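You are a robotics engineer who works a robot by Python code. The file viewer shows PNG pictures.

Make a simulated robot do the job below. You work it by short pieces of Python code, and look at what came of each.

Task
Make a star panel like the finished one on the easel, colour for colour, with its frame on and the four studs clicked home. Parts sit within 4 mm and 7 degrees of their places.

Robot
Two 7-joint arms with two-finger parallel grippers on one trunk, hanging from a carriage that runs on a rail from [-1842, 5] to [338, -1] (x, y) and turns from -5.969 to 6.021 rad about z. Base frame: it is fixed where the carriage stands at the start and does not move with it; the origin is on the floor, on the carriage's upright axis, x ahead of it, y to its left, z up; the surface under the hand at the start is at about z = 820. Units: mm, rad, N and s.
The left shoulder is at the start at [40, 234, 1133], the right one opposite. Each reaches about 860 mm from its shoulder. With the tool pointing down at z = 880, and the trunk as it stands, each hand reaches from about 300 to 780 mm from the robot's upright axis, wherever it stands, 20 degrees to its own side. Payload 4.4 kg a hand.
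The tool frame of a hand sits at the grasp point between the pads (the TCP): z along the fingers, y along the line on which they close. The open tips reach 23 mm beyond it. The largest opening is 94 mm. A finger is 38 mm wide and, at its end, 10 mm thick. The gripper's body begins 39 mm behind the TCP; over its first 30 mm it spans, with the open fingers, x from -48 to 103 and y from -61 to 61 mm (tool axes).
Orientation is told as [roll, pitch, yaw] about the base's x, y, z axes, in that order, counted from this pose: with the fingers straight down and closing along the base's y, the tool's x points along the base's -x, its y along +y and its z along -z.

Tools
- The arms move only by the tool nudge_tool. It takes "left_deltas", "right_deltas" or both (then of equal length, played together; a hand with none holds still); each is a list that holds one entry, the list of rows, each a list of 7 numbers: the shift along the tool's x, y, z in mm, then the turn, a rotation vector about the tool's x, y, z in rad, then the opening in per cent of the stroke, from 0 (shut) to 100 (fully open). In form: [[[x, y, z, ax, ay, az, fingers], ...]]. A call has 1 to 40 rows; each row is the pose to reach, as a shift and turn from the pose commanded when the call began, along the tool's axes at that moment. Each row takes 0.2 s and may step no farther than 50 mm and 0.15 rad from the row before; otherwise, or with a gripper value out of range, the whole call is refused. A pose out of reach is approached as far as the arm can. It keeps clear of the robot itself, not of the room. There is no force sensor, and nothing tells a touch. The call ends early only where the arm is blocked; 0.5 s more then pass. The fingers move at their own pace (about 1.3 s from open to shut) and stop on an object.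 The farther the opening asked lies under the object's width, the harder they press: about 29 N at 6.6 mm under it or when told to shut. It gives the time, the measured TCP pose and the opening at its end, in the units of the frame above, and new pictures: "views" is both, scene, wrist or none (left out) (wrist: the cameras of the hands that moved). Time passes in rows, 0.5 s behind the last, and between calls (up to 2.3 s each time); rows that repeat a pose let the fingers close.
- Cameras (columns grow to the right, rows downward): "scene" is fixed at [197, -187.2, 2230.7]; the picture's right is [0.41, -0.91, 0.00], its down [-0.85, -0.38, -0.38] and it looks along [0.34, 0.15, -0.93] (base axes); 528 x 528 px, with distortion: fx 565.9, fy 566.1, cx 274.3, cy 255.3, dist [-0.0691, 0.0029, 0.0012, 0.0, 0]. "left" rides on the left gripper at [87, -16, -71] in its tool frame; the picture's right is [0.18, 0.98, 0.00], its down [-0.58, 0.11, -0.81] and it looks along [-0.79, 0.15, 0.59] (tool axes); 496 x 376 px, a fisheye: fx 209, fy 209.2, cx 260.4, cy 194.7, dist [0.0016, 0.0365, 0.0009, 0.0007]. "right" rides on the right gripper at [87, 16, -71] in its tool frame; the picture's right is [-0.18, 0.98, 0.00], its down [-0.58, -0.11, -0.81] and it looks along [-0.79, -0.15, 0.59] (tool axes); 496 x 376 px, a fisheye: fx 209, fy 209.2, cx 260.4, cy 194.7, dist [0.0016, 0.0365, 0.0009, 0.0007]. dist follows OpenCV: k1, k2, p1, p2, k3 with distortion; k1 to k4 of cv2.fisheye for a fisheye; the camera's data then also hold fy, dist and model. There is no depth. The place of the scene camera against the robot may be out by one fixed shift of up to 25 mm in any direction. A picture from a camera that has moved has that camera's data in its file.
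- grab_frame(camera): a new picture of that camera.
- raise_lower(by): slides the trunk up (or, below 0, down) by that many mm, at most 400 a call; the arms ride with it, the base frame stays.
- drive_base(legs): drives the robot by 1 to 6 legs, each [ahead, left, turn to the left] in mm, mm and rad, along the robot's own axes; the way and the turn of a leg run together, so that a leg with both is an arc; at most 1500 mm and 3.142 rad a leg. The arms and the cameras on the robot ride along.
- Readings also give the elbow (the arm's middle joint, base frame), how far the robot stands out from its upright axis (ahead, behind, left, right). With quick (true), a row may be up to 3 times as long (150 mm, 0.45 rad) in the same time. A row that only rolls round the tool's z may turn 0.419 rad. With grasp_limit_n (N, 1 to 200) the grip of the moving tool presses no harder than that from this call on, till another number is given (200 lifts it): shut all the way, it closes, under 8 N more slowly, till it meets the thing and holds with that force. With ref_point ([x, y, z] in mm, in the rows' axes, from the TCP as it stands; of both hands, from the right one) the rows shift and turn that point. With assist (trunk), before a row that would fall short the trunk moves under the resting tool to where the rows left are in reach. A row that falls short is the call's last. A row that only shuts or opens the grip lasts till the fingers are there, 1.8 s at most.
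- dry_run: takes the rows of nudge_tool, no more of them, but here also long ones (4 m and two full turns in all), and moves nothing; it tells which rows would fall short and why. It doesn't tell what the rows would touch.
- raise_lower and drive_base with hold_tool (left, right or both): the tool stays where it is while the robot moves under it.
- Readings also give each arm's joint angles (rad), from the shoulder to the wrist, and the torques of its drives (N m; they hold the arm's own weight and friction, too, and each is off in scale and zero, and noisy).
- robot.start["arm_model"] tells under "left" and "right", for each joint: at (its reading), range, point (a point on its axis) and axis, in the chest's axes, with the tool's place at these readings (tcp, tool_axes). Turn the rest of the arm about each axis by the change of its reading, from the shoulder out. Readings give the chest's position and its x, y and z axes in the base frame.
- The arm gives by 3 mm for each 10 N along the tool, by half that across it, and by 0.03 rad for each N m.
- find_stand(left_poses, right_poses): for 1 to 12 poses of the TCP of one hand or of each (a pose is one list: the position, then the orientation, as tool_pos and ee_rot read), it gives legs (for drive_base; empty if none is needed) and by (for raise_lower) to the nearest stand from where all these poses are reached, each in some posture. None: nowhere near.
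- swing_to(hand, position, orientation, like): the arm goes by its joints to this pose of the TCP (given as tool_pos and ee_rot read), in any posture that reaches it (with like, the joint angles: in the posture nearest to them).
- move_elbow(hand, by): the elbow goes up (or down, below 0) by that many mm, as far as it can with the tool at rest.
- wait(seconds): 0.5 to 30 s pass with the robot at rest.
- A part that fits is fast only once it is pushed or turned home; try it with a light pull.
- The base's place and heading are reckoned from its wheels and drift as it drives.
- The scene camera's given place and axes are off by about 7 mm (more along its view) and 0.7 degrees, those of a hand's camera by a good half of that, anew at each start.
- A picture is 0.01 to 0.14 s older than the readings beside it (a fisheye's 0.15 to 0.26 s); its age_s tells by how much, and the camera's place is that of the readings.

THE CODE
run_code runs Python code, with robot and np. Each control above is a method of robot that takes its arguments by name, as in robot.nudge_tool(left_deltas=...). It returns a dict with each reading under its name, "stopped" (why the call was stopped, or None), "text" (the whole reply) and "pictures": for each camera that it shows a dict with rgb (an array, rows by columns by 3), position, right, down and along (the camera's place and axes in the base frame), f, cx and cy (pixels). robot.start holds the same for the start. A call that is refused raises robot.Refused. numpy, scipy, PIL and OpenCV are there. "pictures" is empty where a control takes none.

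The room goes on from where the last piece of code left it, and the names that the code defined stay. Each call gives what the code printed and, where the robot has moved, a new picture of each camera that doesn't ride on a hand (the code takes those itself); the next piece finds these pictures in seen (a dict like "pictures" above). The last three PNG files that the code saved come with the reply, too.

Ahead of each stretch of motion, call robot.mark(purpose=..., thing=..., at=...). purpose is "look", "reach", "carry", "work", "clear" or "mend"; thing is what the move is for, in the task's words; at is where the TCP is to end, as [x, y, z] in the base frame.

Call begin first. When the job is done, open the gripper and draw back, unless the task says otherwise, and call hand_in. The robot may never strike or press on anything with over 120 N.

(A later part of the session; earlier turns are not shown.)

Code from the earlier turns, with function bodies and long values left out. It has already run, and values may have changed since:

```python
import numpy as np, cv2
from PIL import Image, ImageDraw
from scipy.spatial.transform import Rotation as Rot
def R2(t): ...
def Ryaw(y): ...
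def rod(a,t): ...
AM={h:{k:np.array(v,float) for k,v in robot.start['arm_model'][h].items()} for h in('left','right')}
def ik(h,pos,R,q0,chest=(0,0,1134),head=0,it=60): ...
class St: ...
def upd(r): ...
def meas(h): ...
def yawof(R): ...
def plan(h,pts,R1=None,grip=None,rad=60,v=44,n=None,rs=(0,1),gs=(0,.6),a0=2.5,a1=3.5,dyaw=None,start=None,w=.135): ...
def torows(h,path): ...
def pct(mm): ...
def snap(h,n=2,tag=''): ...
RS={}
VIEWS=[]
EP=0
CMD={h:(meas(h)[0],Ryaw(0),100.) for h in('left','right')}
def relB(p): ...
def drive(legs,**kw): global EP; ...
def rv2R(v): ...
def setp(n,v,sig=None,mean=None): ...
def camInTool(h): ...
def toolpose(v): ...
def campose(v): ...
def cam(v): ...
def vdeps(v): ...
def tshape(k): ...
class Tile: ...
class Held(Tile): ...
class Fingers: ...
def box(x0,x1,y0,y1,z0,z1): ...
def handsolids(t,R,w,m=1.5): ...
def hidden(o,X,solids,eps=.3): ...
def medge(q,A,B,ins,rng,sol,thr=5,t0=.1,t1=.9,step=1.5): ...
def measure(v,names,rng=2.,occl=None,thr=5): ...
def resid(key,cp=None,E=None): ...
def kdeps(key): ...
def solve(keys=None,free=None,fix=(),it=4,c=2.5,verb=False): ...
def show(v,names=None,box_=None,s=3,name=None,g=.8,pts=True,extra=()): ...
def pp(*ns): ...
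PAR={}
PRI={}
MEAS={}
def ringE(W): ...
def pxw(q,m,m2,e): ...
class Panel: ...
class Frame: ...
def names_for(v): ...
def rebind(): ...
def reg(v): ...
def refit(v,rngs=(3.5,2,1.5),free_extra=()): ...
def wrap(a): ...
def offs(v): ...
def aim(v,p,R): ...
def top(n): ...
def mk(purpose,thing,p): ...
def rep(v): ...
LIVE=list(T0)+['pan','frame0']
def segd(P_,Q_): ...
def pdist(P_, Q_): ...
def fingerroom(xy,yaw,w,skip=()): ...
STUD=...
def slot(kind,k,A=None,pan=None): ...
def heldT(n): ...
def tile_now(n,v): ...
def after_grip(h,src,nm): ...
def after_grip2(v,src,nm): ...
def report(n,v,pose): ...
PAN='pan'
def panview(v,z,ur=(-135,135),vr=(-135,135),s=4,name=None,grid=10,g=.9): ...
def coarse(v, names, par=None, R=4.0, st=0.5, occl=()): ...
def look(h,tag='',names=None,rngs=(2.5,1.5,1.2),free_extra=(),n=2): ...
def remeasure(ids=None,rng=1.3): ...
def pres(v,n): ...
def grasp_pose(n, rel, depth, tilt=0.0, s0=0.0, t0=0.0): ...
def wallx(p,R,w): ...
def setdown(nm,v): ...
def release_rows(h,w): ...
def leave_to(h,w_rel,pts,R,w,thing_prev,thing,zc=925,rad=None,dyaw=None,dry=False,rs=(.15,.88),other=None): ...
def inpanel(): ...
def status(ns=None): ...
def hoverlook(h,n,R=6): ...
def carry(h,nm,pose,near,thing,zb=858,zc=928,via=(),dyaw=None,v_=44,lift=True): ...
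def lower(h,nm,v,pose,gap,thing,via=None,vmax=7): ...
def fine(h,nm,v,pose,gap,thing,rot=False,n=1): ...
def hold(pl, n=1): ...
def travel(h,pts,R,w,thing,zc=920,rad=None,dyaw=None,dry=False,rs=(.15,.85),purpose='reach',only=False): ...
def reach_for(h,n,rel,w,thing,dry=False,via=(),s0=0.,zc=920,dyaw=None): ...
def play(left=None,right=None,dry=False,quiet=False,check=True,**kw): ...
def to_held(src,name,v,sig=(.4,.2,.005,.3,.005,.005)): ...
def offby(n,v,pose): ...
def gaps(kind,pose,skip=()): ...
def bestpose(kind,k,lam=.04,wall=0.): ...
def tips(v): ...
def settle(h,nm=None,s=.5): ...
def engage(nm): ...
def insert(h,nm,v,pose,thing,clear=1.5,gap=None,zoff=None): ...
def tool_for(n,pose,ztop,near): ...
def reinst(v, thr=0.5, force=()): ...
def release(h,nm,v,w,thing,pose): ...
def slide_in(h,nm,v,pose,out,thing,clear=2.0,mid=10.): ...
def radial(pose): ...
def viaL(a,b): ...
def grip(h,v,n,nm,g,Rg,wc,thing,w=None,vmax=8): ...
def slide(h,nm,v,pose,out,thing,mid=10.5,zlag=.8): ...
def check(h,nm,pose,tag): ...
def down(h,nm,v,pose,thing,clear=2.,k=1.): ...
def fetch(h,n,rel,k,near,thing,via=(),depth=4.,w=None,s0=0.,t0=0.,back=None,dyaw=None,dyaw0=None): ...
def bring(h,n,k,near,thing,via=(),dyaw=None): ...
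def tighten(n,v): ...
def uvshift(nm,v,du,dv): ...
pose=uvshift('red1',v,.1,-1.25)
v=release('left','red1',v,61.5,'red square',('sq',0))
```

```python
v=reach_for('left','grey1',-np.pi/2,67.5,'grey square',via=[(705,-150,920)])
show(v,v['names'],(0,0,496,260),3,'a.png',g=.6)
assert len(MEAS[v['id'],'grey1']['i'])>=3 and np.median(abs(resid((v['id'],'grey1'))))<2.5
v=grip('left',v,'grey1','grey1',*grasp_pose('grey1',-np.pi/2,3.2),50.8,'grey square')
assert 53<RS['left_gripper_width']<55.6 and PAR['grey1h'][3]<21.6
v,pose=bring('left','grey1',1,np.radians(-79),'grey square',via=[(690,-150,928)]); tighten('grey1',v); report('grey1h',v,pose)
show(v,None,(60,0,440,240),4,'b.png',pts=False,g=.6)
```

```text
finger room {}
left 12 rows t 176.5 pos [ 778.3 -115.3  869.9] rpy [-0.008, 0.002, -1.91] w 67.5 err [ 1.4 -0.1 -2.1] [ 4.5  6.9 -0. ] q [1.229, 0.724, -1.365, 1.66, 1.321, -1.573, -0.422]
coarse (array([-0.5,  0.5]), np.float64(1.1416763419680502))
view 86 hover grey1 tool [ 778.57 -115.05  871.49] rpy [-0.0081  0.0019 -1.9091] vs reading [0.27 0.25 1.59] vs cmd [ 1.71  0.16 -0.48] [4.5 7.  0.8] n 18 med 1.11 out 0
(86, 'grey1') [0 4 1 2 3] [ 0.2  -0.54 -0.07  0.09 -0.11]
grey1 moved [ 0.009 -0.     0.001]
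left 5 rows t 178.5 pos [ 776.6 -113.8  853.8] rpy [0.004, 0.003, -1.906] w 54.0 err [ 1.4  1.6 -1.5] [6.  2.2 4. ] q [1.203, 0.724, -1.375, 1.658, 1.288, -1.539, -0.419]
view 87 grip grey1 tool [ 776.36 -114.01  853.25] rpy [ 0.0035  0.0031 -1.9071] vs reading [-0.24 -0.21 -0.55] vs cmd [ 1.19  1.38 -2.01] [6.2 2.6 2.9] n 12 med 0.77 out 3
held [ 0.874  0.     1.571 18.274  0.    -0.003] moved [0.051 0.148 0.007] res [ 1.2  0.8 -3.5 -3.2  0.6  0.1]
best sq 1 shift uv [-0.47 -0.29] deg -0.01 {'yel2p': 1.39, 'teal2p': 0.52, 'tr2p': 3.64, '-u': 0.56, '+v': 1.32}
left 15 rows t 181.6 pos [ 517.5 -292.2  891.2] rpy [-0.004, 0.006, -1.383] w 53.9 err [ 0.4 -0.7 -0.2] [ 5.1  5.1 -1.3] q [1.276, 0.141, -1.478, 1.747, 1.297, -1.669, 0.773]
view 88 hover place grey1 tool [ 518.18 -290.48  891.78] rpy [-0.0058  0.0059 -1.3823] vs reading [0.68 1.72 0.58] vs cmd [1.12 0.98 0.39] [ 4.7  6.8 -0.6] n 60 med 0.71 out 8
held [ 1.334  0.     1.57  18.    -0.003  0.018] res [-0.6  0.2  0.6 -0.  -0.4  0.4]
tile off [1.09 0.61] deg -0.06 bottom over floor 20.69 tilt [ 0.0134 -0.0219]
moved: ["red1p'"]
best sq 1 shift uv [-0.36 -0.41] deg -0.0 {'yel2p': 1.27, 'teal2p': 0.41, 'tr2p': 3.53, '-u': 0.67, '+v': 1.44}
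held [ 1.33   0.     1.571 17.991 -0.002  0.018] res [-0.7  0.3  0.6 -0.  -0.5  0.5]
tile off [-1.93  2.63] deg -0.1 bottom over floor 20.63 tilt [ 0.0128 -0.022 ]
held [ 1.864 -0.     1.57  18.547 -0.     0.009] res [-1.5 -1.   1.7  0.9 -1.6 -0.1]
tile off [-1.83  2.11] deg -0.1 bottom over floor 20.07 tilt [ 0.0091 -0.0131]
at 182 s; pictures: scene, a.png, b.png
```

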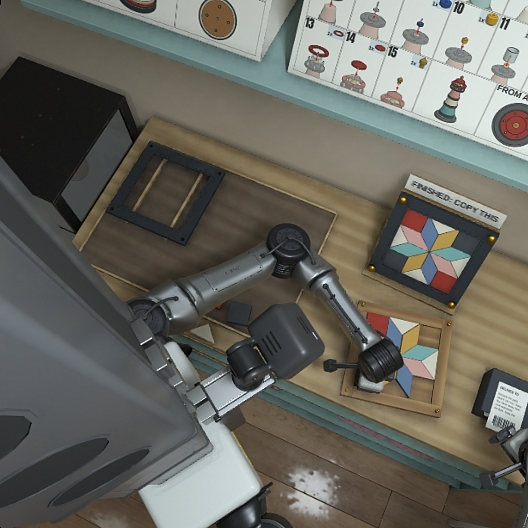

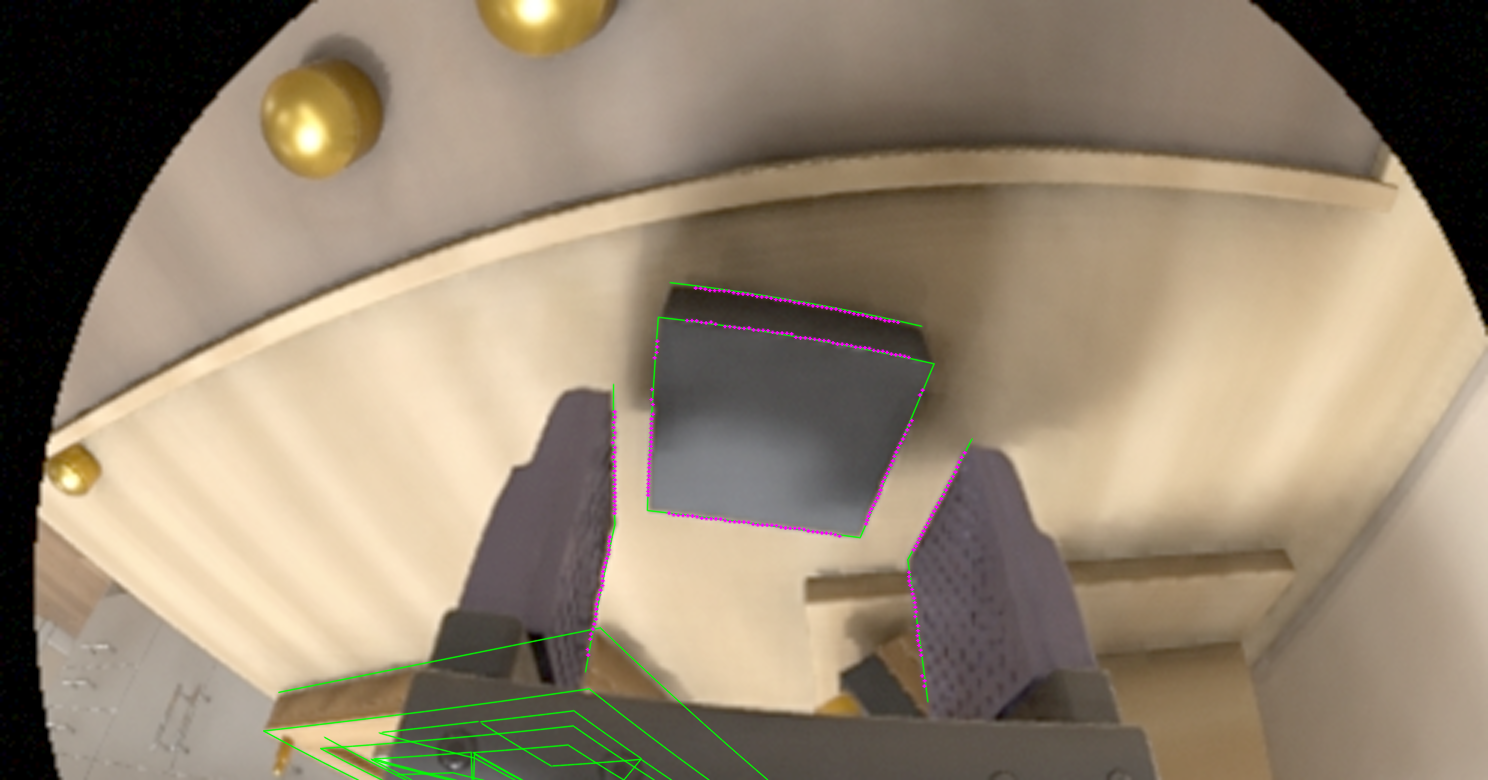

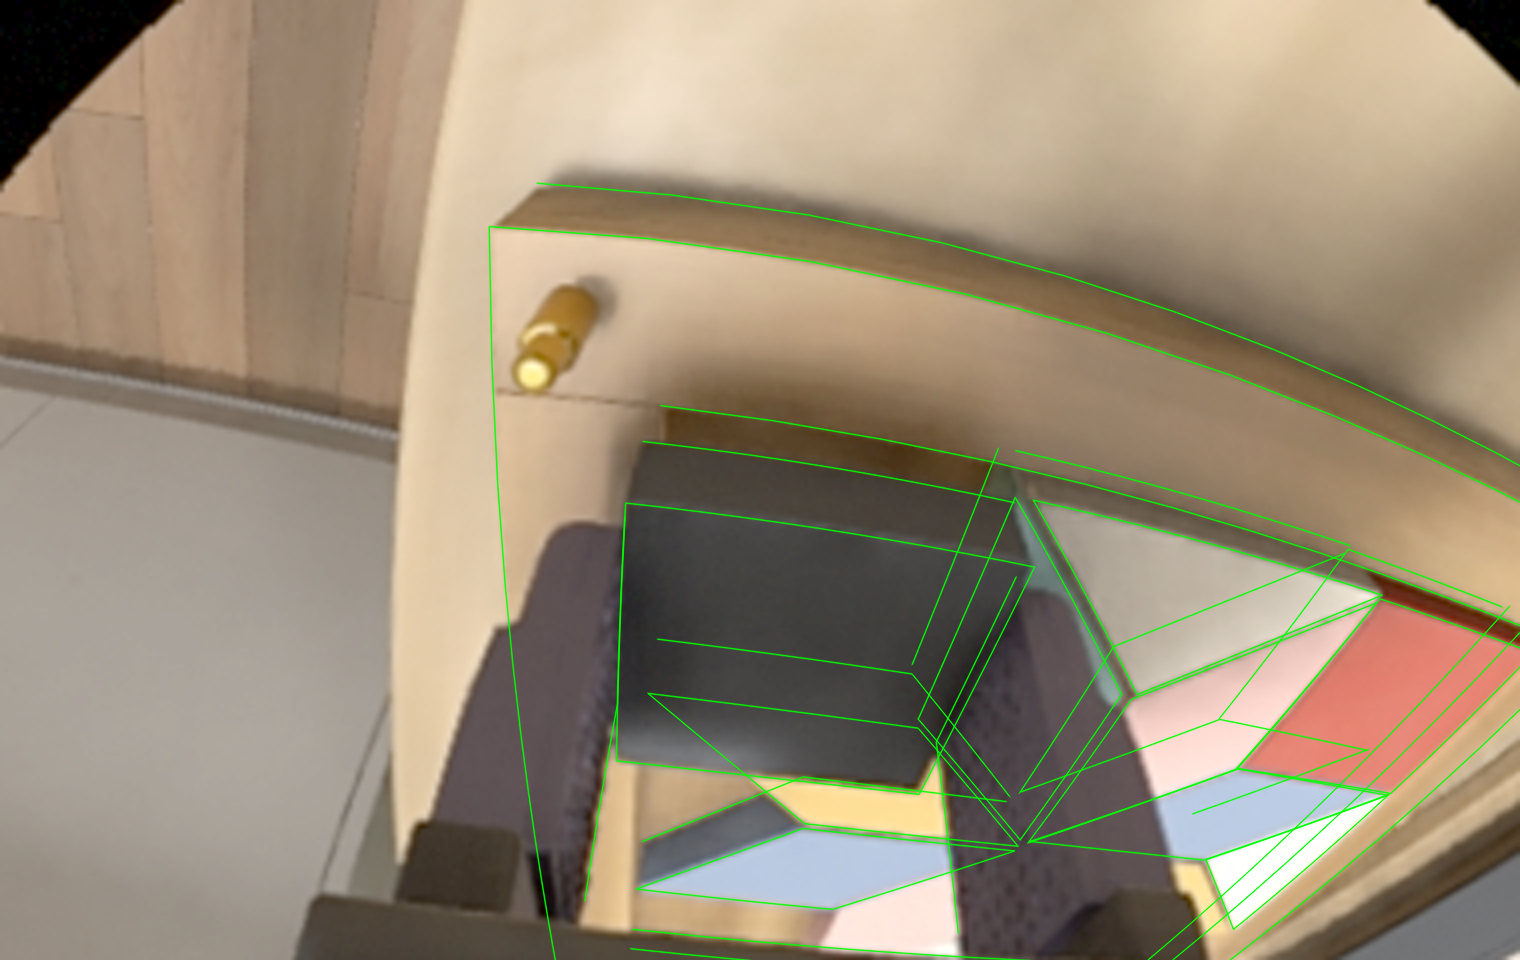

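```python
pose=slot('sq',1); pose[:2]+=R2(PAR[PAN][2])@[.25,-.5]
v=slide('left','grey1',v,pose,3.5*radial(pose),'grey square',mid=11)
show(v,None,(160,60,400,240),6,'b.png',pts=False,g=.6)
```

```text
moved: ["teal2p'"]
view 89 mid grey1 tool [ 521.53 -292.35  882.42] rpy [-0.0035 -0.0028 -1.3739] vs reading [0.83 1.05 0.12] vs cmd [ 2.17  1.11 -0.69] [ 0.8 10.1  6. ] n 58 med 1.03 out 11
held [ 1.646 -0.     1.572 18.615 -0.002  0.003] res [ 7.1  6.1  0.3 -0.4 -0.4  0. ]
tile off [0.93 0.31] deg 0.5 bottom over floor 10.72 tilt [0.0056 0.0007]
tips over tops 5.74 gaps {'yel2p': 1.07, "teal2p'": -0.9, 'tr2p': 2.15, '-u': 2.02, '+v': 1.17}
at 183 s; pictures: scene, b.png
```

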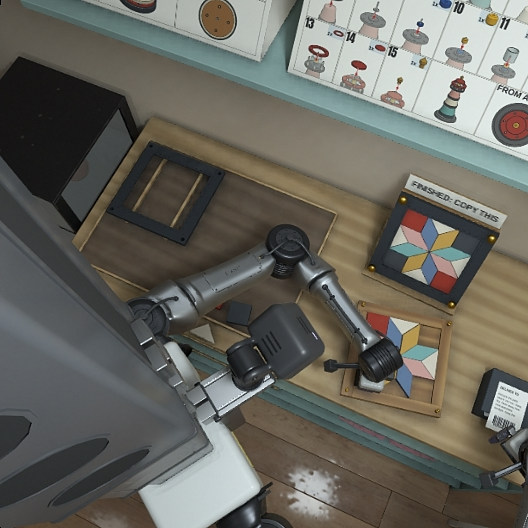

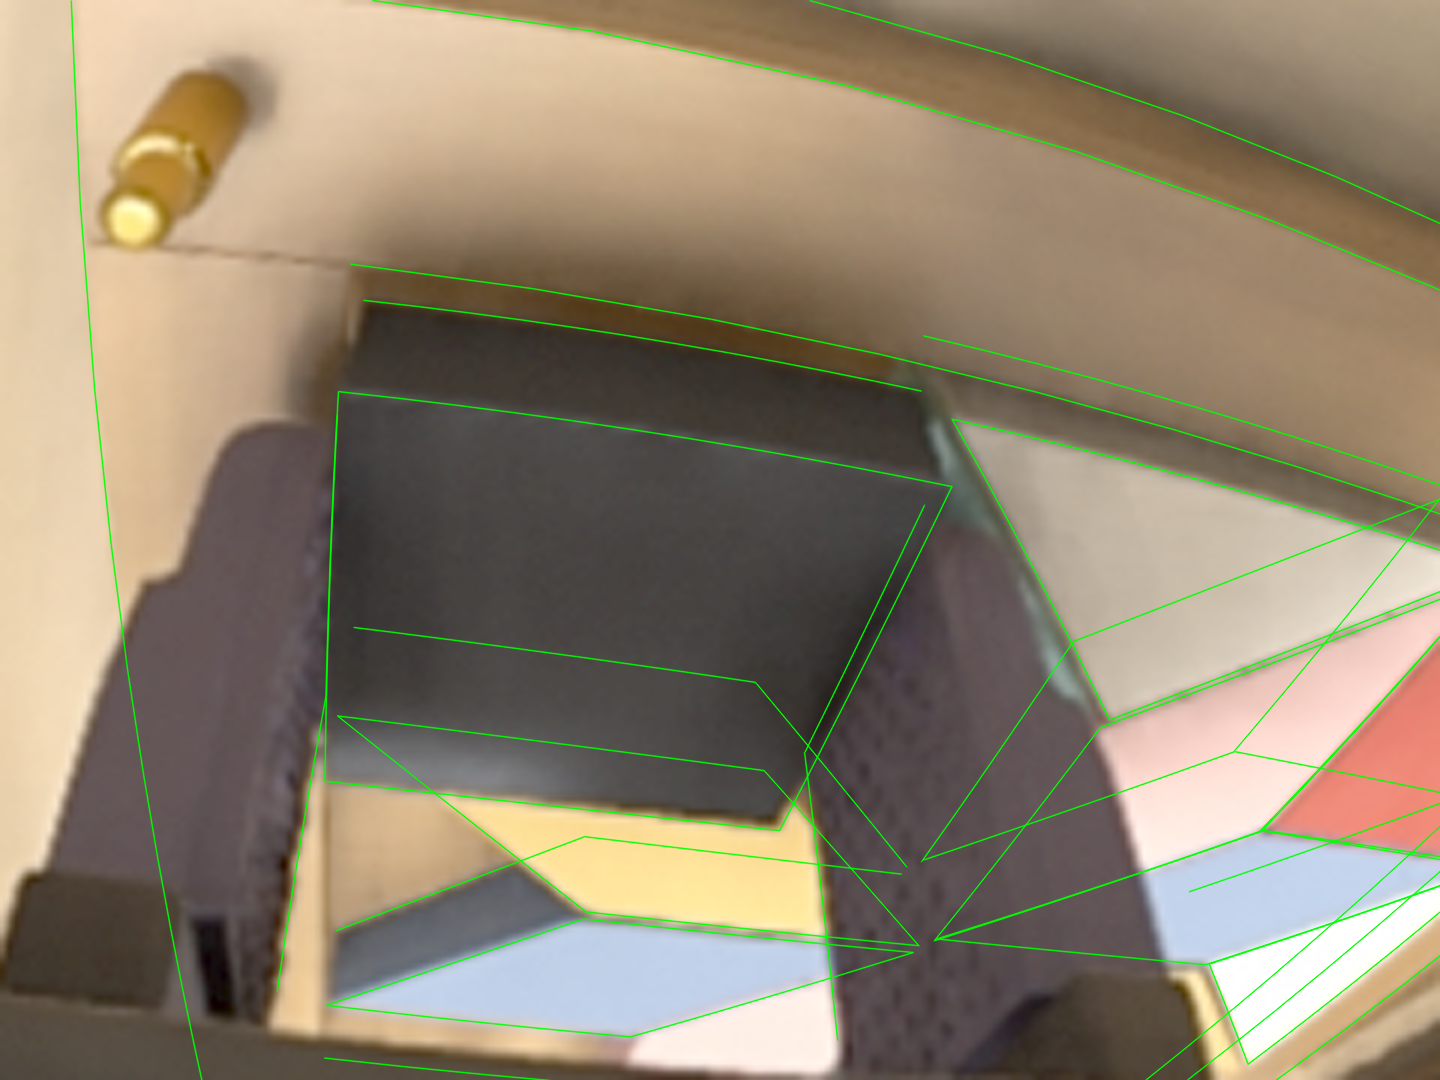

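```python
pose=uvshift('grey1',v,-.7,-.25); pose[2]=slot('sq',1)[2]
v=down('left','grey1',v,pose,'grey square',clear=1.6)
assert min(v['gaps']['-u'],v['gaps']['+v'])>.2 and offby('grey1',v,pose)[1]<7.3
v=release('left','grey1',v,61.5,'grey square',('sq',1))
show(v,None,(160,60,400,240),6,'b.png',pts=False,g=.6)
```

```text
view 90 low grey1 tool [ 520.31 -292.66  878.94] rpy [ 0.0012 -0.0015 -1.3899] vs reading [ 0.61 -0.26 -0.56] vs cmd [ 1.59  1.18 -0.03] [ 3.1  5.6 -1.3] n 60 med 1.0 out 12
held [ 1.614 -0.     1.572 18.856 -0.002 -0.006] res [ 3.8  1.4 -0.9 -1.2 -0.2  0.2]
tile off [-0.54  0.14] deg -0.43 bottom over floor 7.0 tilt [-0.0005  0.0077]
tips over tops 2.37 gaps {'yel2p': 1.36, "teal2p'": 0.54, 'tr2p': 3.0, '-u': 0.85, '+v': 1.21}
view 91 released grey1 tool [ 520.3  -292.53  878.41] rpy [ 0.0021 -0.0004 -1.3895] vs reading [ 0.6  -0.13 -1.09] vs cmd [ 1.58  1.31 -0.56] [ 4.4  5.  -1. ] n 62 med 1.04 out 10
(91, 'grey1p') [0 1 2 3] [0.03 0.55 0.05 0.66]
  yel1p'''' ('di', 7) off uv [-0.04 -0.48] deg -0.5
  yel2p ('di', 3) off uv [ 0.37 -0.55] deg -0.3
  pink2p'' ('di', 1) off uv [0.01 0.01] deg -0.29
  pink1p''' ('di', 5) off uv [0.25 0.1 ] deg 0.27
  blue1p' ('di', 0) off uv [-0.93  1.02] deg -0.78
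  blue2p''' ('di', 4) off uv [ 0.08 -1.23] deg -0.48
  teal2p' ('di', 2) off uv [-0.81  1.57] deg -0.27
  teal1p' ('di', 6) off uv [ 0.17 -1.27] deg -0.57
  tr2p ('tr', 1) off uv [1.1  0.59] deg 0.49
  tr3p ('tr', 3) off uv [-0.12  0.85] deg 0.22
  tr4p ('tr', 0) off uv [-1.58  1.91] deg -0.31
  red1p' ('sq', 0) off uv [-1.07 -0.02] deg 0.09
  grey1p ('sq', 1) off uv [0.75 1.  ] deg 0.01
at 185 s; pictures: scene, b.png
```

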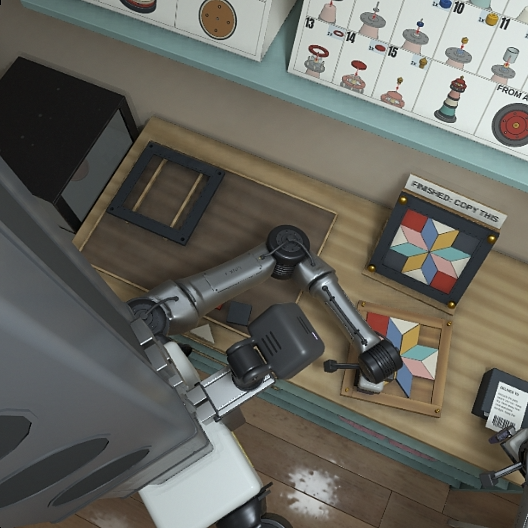

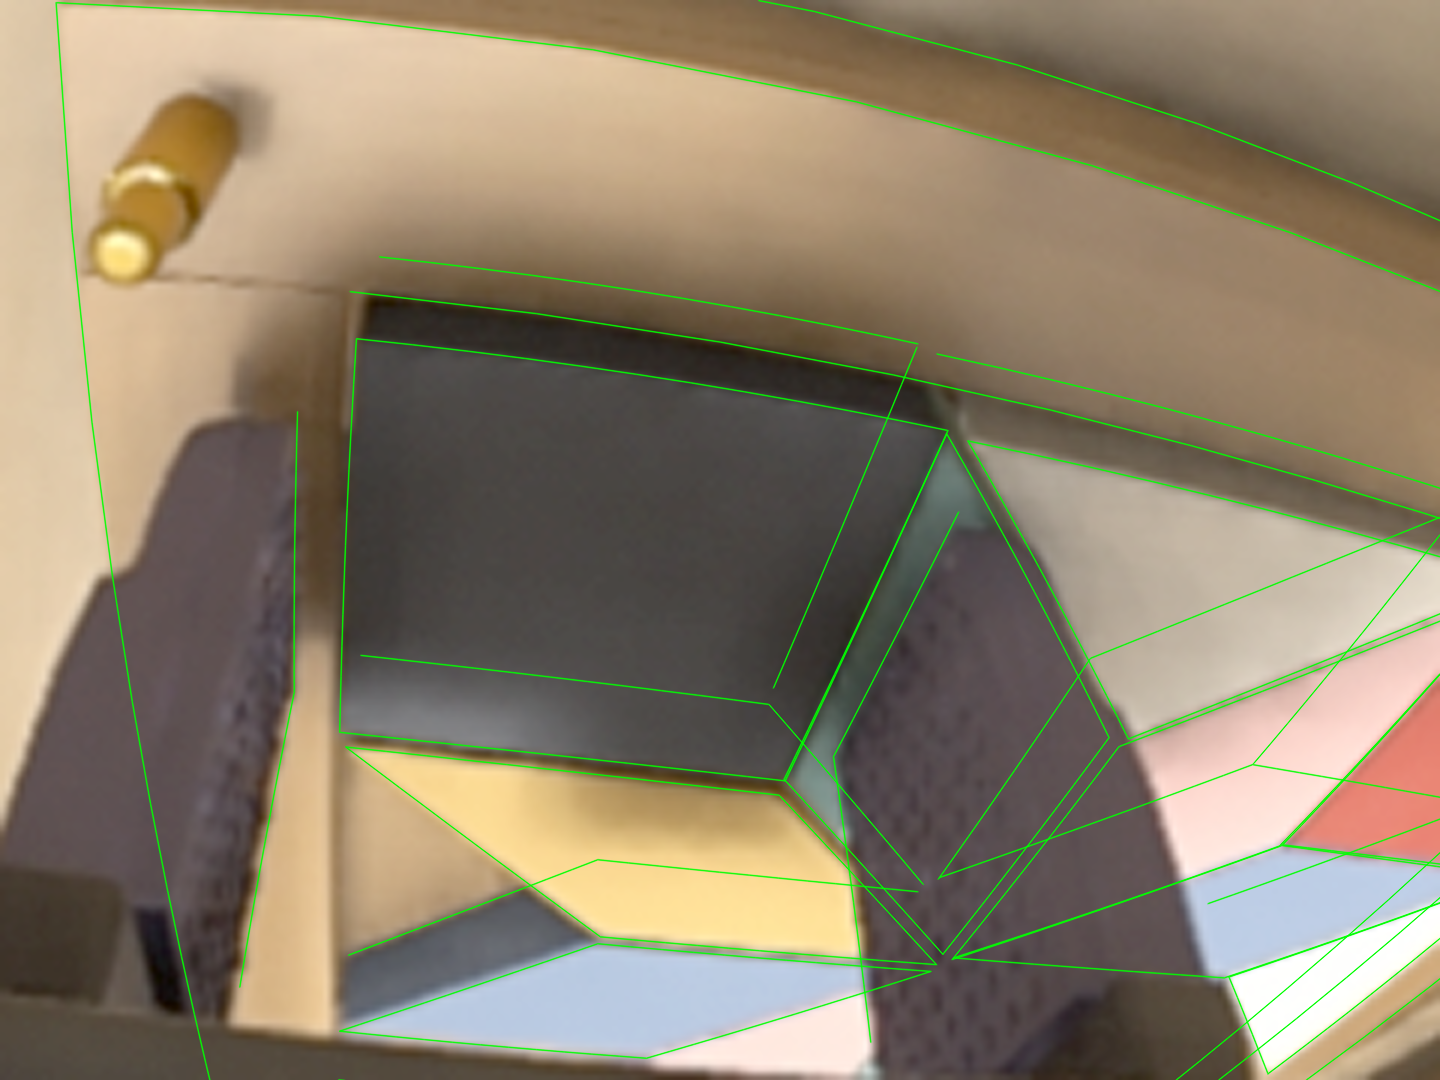

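```python
PCx=PAR[PAN]; PW=lambda u,v_:PCx[:2]+R2(PCx[2])@[u,v_]
Rp={'tr1':PAR['tr1'][:2],'red2':PAR['red2'][:2],'grey2':PAR['grey2'][:2],'t2':PW(-76,0),'q2':PW(-68,-68),'q3':PW(68,-68),**{k:s[:2] for k,s in STUD.items()},**{f'p{i}':PW(110*a,110*b) for i,(a,b) in enumerate([(1,1),(-1,1),(-1,-1),(1,-1)])}}
Lp={'fl':(769,506),'fn':(662,399),'pl':PW(0,107),'pn':PW(-107,0)}
def marg(h,xy,bx,hd,cz=1135,z=880):
    q,e=ik(h,(xy[0],xy[1],z),Ryaw(hd+(.3 if h=='right' else -.3)),AM[h]['at'],(bx,0,cz),hd,it=100)
    return q,e
for bx,hd in [(100,0),(130,-.1),(150,0),(150,-.15),(170,-.1),(170,-.2),(198,-.1),(198,-.2),(198,-.3)]:
    s=f'{bx} {hd}: '
    for h,D in(('right',Rp),('left',Lp)):
        for k,xy in D.items():
            q,e=marg(h,xy,bx,hd)
            if e>2e-3: s+=f'[{k} X] '
            elif q[1]<-.2 or q[3]<.8 or q[3]>2.38: s+=f'{k}({q[1]:.2f},{q[3]:.2f}) '
    print(s)
```

```text
100 0: [p3 X] fl(0.65,0.54) [pl X] [pn X] 
130 -0.1: [p3 X] pl(-0.23,1.18) [pn X] 
150 0: p1(1.15,2.46) [p3 X] pl(-0.34,1.15) [pn X] 
150 -0.15: red2(-0.21,1.49) [p3 X] [pn X] 
170 -0.1: p1(1.04,2.45) pl(-0.22,1.32) [pn X] 
170 -0.2: tr1(-0.21,1.83) red2(-0.25,1.51) [pn X] 
198 -0.1: [p1 X] pl(-0.22,1.40) [pn X] 
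198 -0.2: tr1(-0.23,1.89) red2(-0.25,1.60) p1(0.95,2.46) [pn X] 
198 -0.3: tr1(-0.30,1.84) red2(-0.34,1.53) p1(0.83,2.39) [pn X]
at 185 s; pictures: none, as the robot has not moved
```

```python
solve(it=1); 
def drive(legs,**kw):
    global EP
    hd=lambda:np.arctan2(RS['chest axes'][1][0],RS['chest axes'][0][0])
    c0=np.r_[RS['chest position'][:2],0]; h0=hd()
    r=robot.drive_base(legs=legs,**kw); upd(r); EP+=1
    c1=np.r_[RS['chest position'][:2],0]; h1=hd(); print('heading',h0,h1,RS['robot x, y, heading'],c1,r['stopped'])
    return c0,c1,r
print(RS['chest axes'],RS['robot x, y, heading'])
p0,R0,_=CMD['left']; up=p0+[8,25,85]
pl=plan('left',[p0+[0,0,40],up],grip=pct(60),rad=25)
mk('clear','grey square',up); play(pl)
hb=RS['robot x, y, heading'][2]; turn=-0.17-hb; dx=172-198.; mid=hb+turn/2
mk('reach','last cream triangle',[461,122,900])
c0=np.array([198.,-.7,0]); r=robot.drive_base(legs=[[dx*np.cos(mid),-dx*np.sin(mid),turn]]); upd(r); EP+=1; print(r['text'])
```

```text
[[0.8376, -0.5462, 0.0], [0.5462, 0.8376, 0.0], [0.0, 0.0, 1.0]] [199.9, -0.3, -0.576]
left 4 rows t 186.6 pos [ 528.8 -267.9  965.5] rpy [0.002, 0.001, -1.389] w 60.1 err [2.1 0.9 1.5] [ 5.7  5.3 -0.5] q [1.4, 0.202, -1.414, 1.845, 1.44, -1.737, 0.808]
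clock: 188.6
left_tool_pos: [580.7, -116.2, 964.8]
left_ee_rot: [0.005, 0.002, -0.982]
left_gripper_width: 60.1
left_joint angles: [1.4, 0.202, -1.414, 1.845, 1.44, -1.737, 0.808]
left_joint torques: [21.31, -1.56, 8.28, 1.51, 0.09, 0.02, -0.04]
left_elbow: [624.3, 205.6, 1078.6]
right_tool_pos: [637.2, -464.5, 1059.3]
right_ee_rot: [0.0, 0.001, -0.172]
right_gripper_width: 94.0
right_joint angles: [1.681, 1.023, -1.491, 1.628, -1.503, 1.74, -2.527]
right_joint torques: [16.93, -4.09, 11.07, -2.14, 0.17, 0.46, 0.05]
right_elbow: [335.2, -574.9, 1165.1]
trunk travel left (down, up): [-354.0, 416.0]
robot x, y, heading: [167.8, 2.4, -0.174]
stands out: [594.0, 94.0, 339.0, 609.0]
chest position: [169.7, -0.4, 1137.3]
chest axes: [[0.9852, -0.1715, -0.0001], [0.1715, 0.9852, 0.0002], [0.0, -0.0002, 1.0]]
at 189 s; pictures: scene
```

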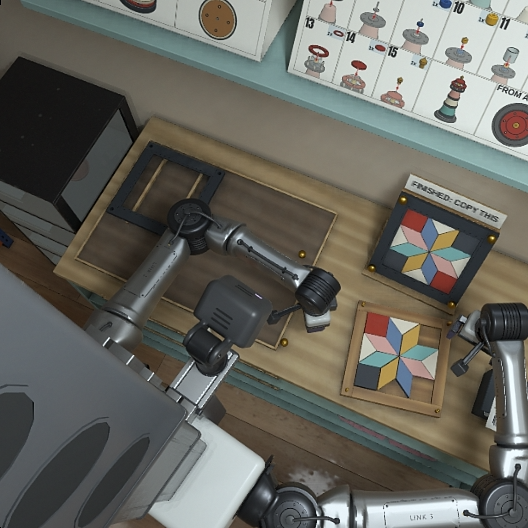

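```python
Rz=rod([0,0,1],np.arctan2(-0.1715,0.9852)-np.arctan2(-0.5462,0.8376)); c1=np.array([169.7,-.4,0])
for h in CMD:
    p,R,g=CMD[h]; CMD[h]=(Rz@(p-c0)+c1,Rz@R,g); print(h,(meas(h)[0]-CMD[h][0]).round(1),(Rot.from_matrix(meas(h)[1]@CMD[h][1].T).as_rotvec()*1e3).round(1))
vs=[]
for h in('left','right'):
    u=reg(snap(h,3,'C')); u['names']=list(LIVE)+['F'+h,'tray']; PRI['v%d'%u['id']][1][:]=[1.2,1.2,1.2,.002,.002,.002]; vs.append(u)
    print(coarse(u,[n for n in LIVE],occl=LIVE,R=8,st=1.)); 
PAR['e2'][:2]=np.mean([PAR['v%d'%u['id']][:2] for u in vs],0)
for u in vs: PAR['v%d'%u['id']][:2]-=PAR['e2'][:2]
for u in vs: refit(u,(2.5,1.5))
for r in(1.5,1.2):
    for u in vs: measure(u,u['names'],r)
    solve(it=1,verb=True)
pp('e2','m_right','m_left','fing'); [rep(u) for u in vs]
show(vs[0],None,(0,0,496,260),3,'a.png',pts=False); show(vs[1],None,(0,0,496,260),3,'b.png',pts=False)
```

```text
left [3.2 0.9 0.8] [5.7 5.2 1. ]
right [ 1.4  3.1 -0.7] [ 0.2  1.  -0.1]
(array([-1.,  1.]), np.float64(1.3218311875233055))
(array([0., 1.]), np.float64(1.233402353187797))
n 6350 median|r| 0.61 >3: 0.04
n 6350 median|r| 0.61 >3: 0.04
e2 [ 0.2666 -0.3412 -0.0004  0.0435] +- [0.9955 1.0624 0.0016 0.2842]
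m_right [ 6.9424  0.0852 -2.684   0.0014 -0.0073 -0.0065] +- [0.1941 0.1676 0.2151 0.0011 0.0011 0.0006]
m_left [ 1.0554 -1.203   2.2876  0.0013  0.0026 -0.0007] +- [0.0955 0.0414 0.1459 0.0002 0.0002 0.0002]
fing [18.9444 23.1188  0.7406] +- [0.1461 0.1665 0.0323]
view 92 C tool [ 581.26 -116.19  965.  ] rpy [ 0.0051 -0.0005 -0.9833] vs reading [0.56 0.01 0.2 ] vs cmd [3.73 0.92 1.03] [ 3.6  3.7 -0.3] n 58 med 0.7 out 5
view 93 C tool [ 637.08 -466.07 1059.59] rpy [-0.0002 -0.0012 -0.1714] vs reading [-0.12 -1.57  0.29] vs cmd [ 1.25  1.49 -0.41] [-0.4 -1.1  0.5] n 90 med 0.77 out 9
at 189 s; pictures: a.png, b.png
```

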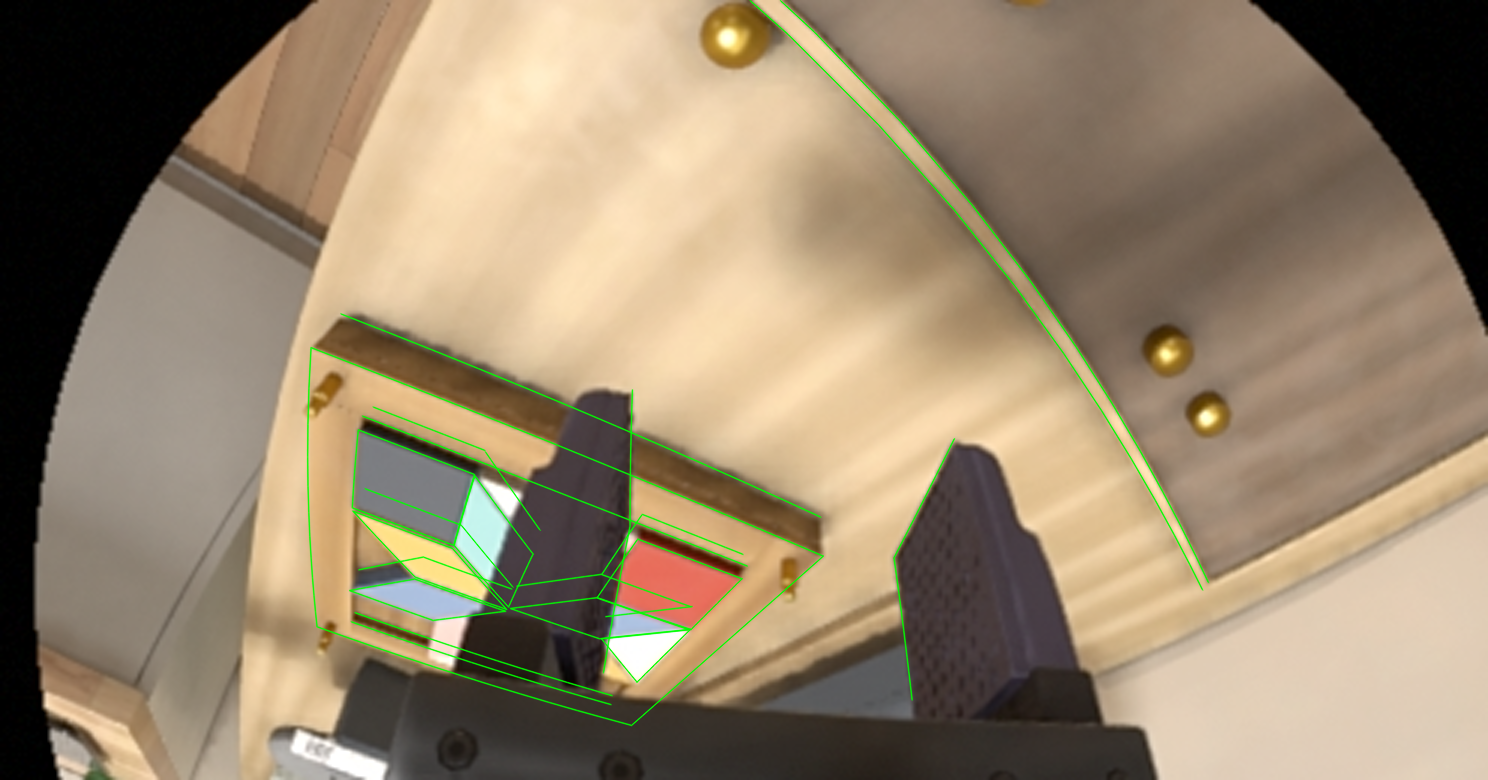

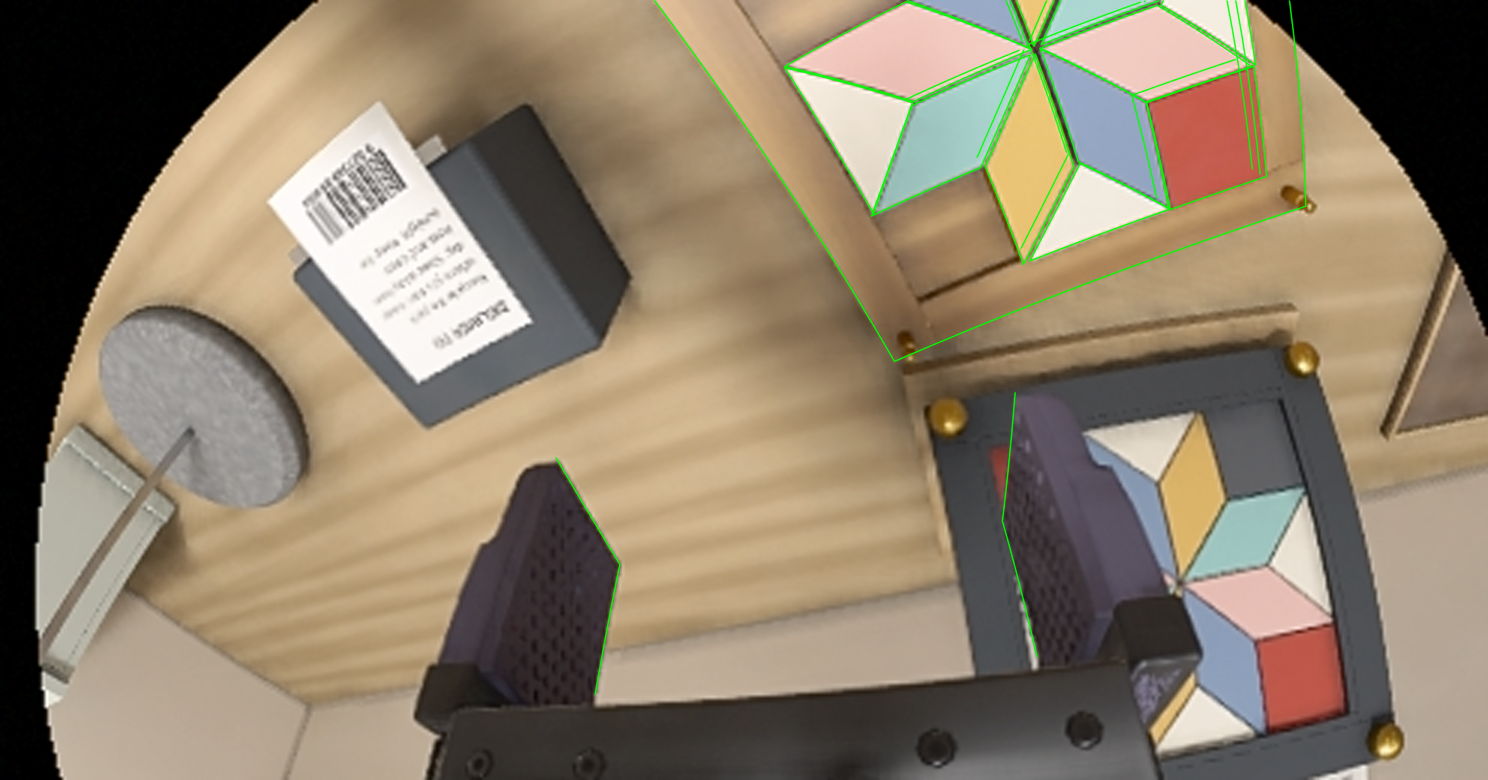

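```python
import inspect
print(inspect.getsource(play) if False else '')
print(LIVE); print({h:(CMD[h][0].round(1),round(np.degrees(yawof(CMD[h][1])),1),CMD[h][2]) for h in CMD})
vs=snap('scene',4,'scene resume'); VIEWS.pop()
Image.fromarray(cv2.resize(vs['rgb'],None,fx=2,fy=2,interpolation=cv2.INTER_CUBIC)).save('a.png')
Image.fromarray(cv2.resize(VIEWS[92]['rgb'],None,fx=2,fy=2,interpolation=cv2.INTER_CUBIC)).save('b.png')
Image.fromarray(cv2.resize(VIEWS[93]['rgb'],None,fx=2,fy=2,interpolation=cv2.INTER_CUBIC)).save('c.png')
pp('tr1','red2','grey2','frame0','pan','m_right','m_left','fing','fdim','pdim','size','zs'); print(STUD)
```

```text
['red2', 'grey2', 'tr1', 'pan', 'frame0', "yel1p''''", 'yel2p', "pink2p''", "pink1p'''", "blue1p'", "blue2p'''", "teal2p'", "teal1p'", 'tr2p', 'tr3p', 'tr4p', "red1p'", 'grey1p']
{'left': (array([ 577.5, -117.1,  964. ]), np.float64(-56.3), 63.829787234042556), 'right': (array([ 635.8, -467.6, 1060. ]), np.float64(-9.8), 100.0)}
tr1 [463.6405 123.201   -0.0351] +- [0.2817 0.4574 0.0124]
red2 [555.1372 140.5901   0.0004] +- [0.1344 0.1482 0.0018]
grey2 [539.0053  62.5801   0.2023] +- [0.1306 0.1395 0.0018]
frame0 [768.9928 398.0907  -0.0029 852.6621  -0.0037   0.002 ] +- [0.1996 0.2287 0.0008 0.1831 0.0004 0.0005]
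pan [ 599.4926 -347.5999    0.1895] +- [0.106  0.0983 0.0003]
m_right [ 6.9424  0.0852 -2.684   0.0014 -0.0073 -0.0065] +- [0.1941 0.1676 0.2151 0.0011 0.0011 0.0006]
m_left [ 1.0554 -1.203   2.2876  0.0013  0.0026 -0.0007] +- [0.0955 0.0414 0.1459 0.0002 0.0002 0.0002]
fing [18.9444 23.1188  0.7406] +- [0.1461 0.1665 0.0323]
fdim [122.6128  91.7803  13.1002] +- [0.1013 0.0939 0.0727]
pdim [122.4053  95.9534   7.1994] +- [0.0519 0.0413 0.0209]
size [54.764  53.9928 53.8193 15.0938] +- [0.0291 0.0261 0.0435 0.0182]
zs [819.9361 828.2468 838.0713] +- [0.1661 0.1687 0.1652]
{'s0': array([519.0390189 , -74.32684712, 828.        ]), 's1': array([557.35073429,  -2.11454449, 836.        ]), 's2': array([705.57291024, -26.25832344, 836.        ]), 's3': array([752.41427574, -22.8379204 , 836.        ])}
at 189 s; pictures: a.png, b.png, c.png
```

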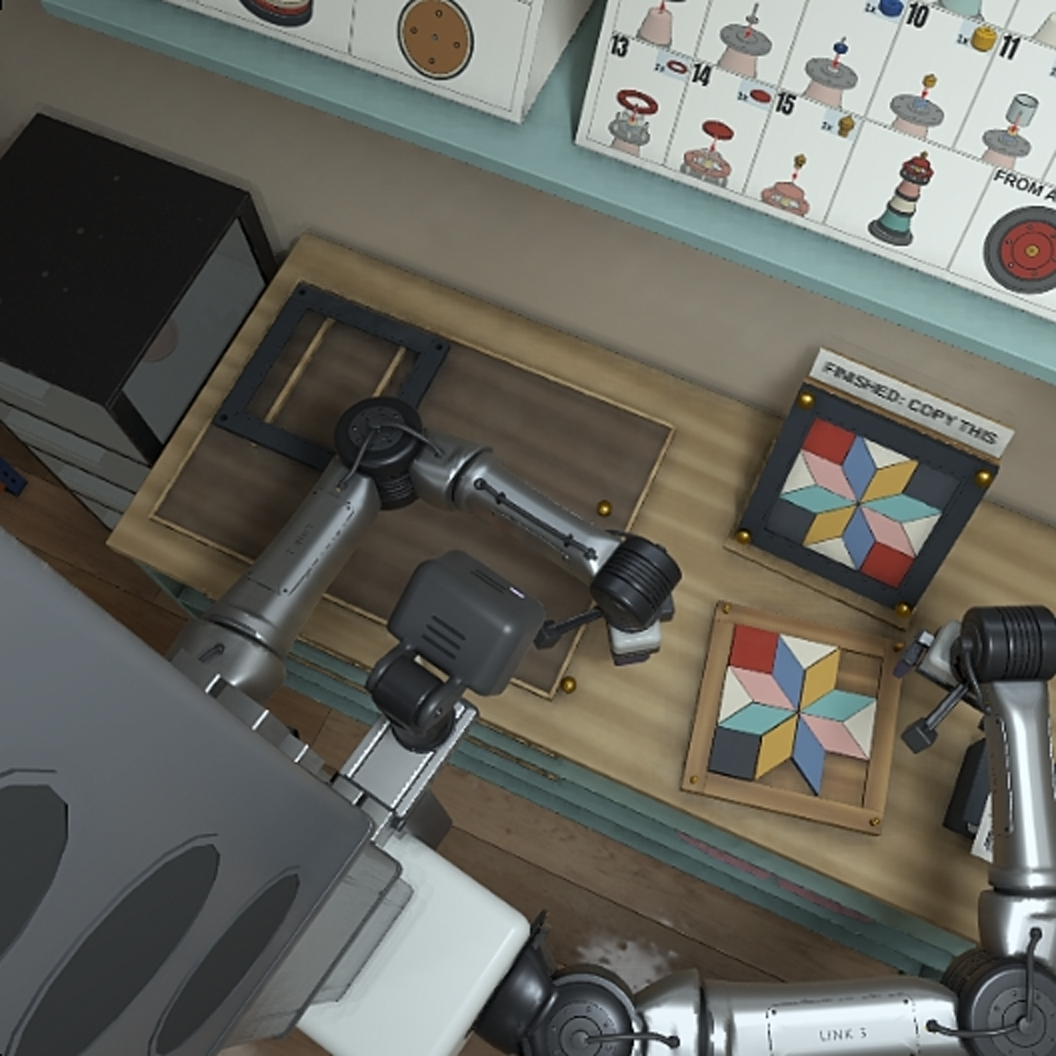

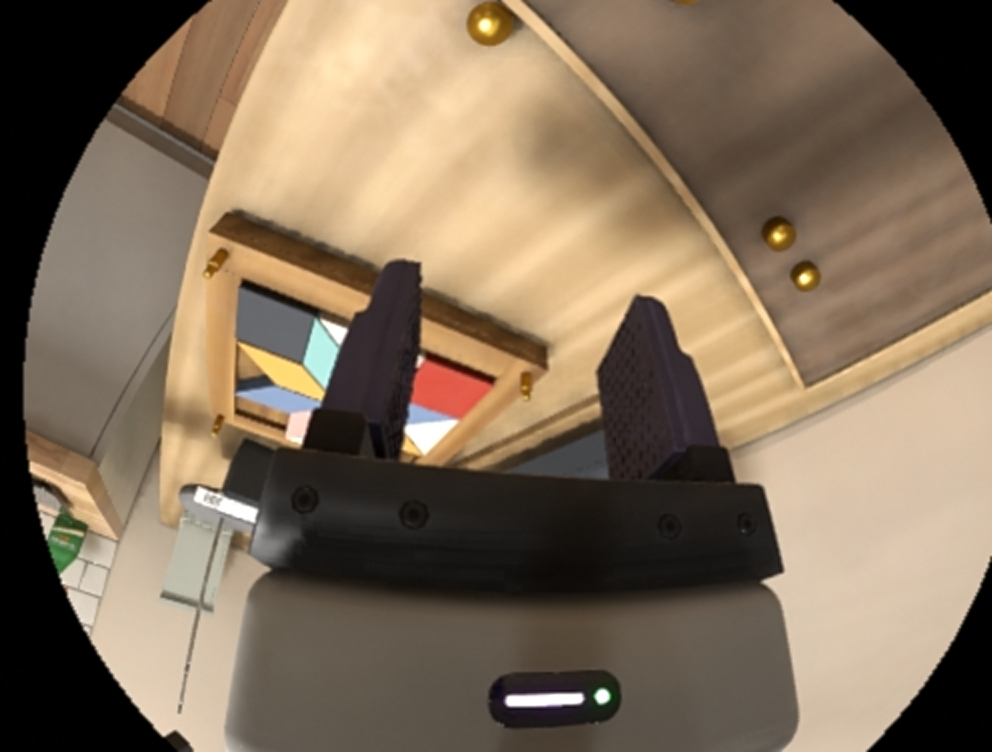

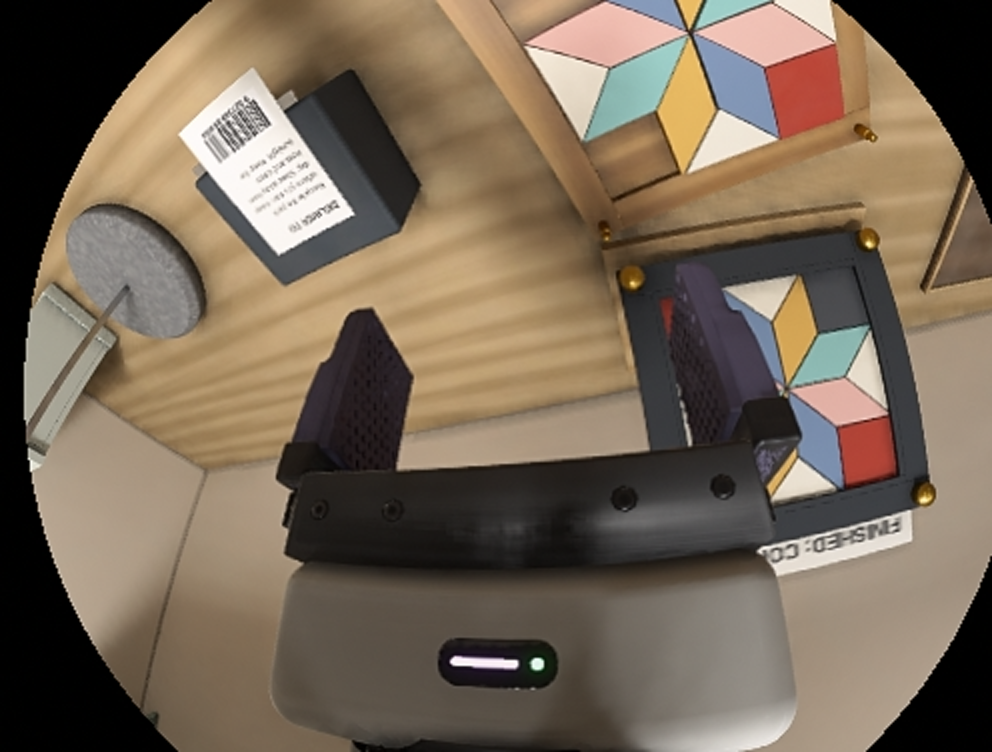

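```python
pp('tray'); print(RS['left_joint angles'],RS['right_joint angles'])
x,y,t,z=PAR['frame0'][:4]; fb=np.r_[np.array([x,y])+R2(t)@[0,107.2]]
plL=hold(plan('left',[[700,150,975],[fb[0],fb[1],935]],Ryaw(t),grip=pct(50),rad=200,rs=(.05,.9),gs=(.4,1),a1=4))
g,Rg=grasp_pose('tr1',-np.pi/2,-8)
plR=hold(plan('right',[[520,-60,985],[g[0],g[1],915],g],Rg,grip=pct(50),rad=[150,35],rs=(.1,.85),gs=(.3,1),a0=4,a1=4.5))
print(len(plL),len(plR),g)
for i in range(0,max(len(plL),len(plR)),2):
    a=plL[min(i,len(plL)-1)];b=plR[min(i,len(plR)-1)]
    print(i,a[0].round(),round(np.degrees(yawof(a[1]))),b[0].round(),round(np.degrees(yawof(b[1]))),np.linalg.norm(a[0]-b[0]).round())
play(left=plL,right=plR,dry=True);
```

```text
tray [493.6502 912.8761 -61.523  532.2108  -0.0011   5.6895   3.6812] +- [0.1981 0.1929 0.2125 0.621  0.0006 0.0674 0.1772]
[1.4, 0.202, -1.414, 1.845, 1.44, -1.737, 0.808] [1.681, 1.023, -1.491, 1.628, -1.503, 1.74, -2.527]
20 22 [463.64048561 123.20096444 866.02991128]
0 [ 582. -108.  964.] -56 [ 634. -462. 1059.] -10 370.0
2 [612. -42. 967.] -51 [ 622. -420. 1051.] -13 387.0
4 [647.  38. 969.] -44 [ 601. -344. 1037.] -22 390.0
6 [677. 120. 969.] -35 [ 578. -264. 1022.] -34 400.0
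8 [704. 203. 965.] -26 [ 555. -184. 1008.] -48 416.0
10 [726. 288. 959.] -17 [ 532. -104.  991.] -61 438.0
12 [743. 373. 950.] -9 [509. -26. 969.] -74 463.0
14 [759. 454. 941.] -3 [486.  51. 943.] -85 487.0
16 [768. 499. 936.] 0 [466. 115. 909.] -92 489.0
18 [769. 505. 935.] 0 [464. 123. 872.] -92 493.0
20 [769. 505. 935.] 0 [464. 123. 866.] -92 494.0
22 rows: every row is in reach
at 189 s; pictures: scene
```

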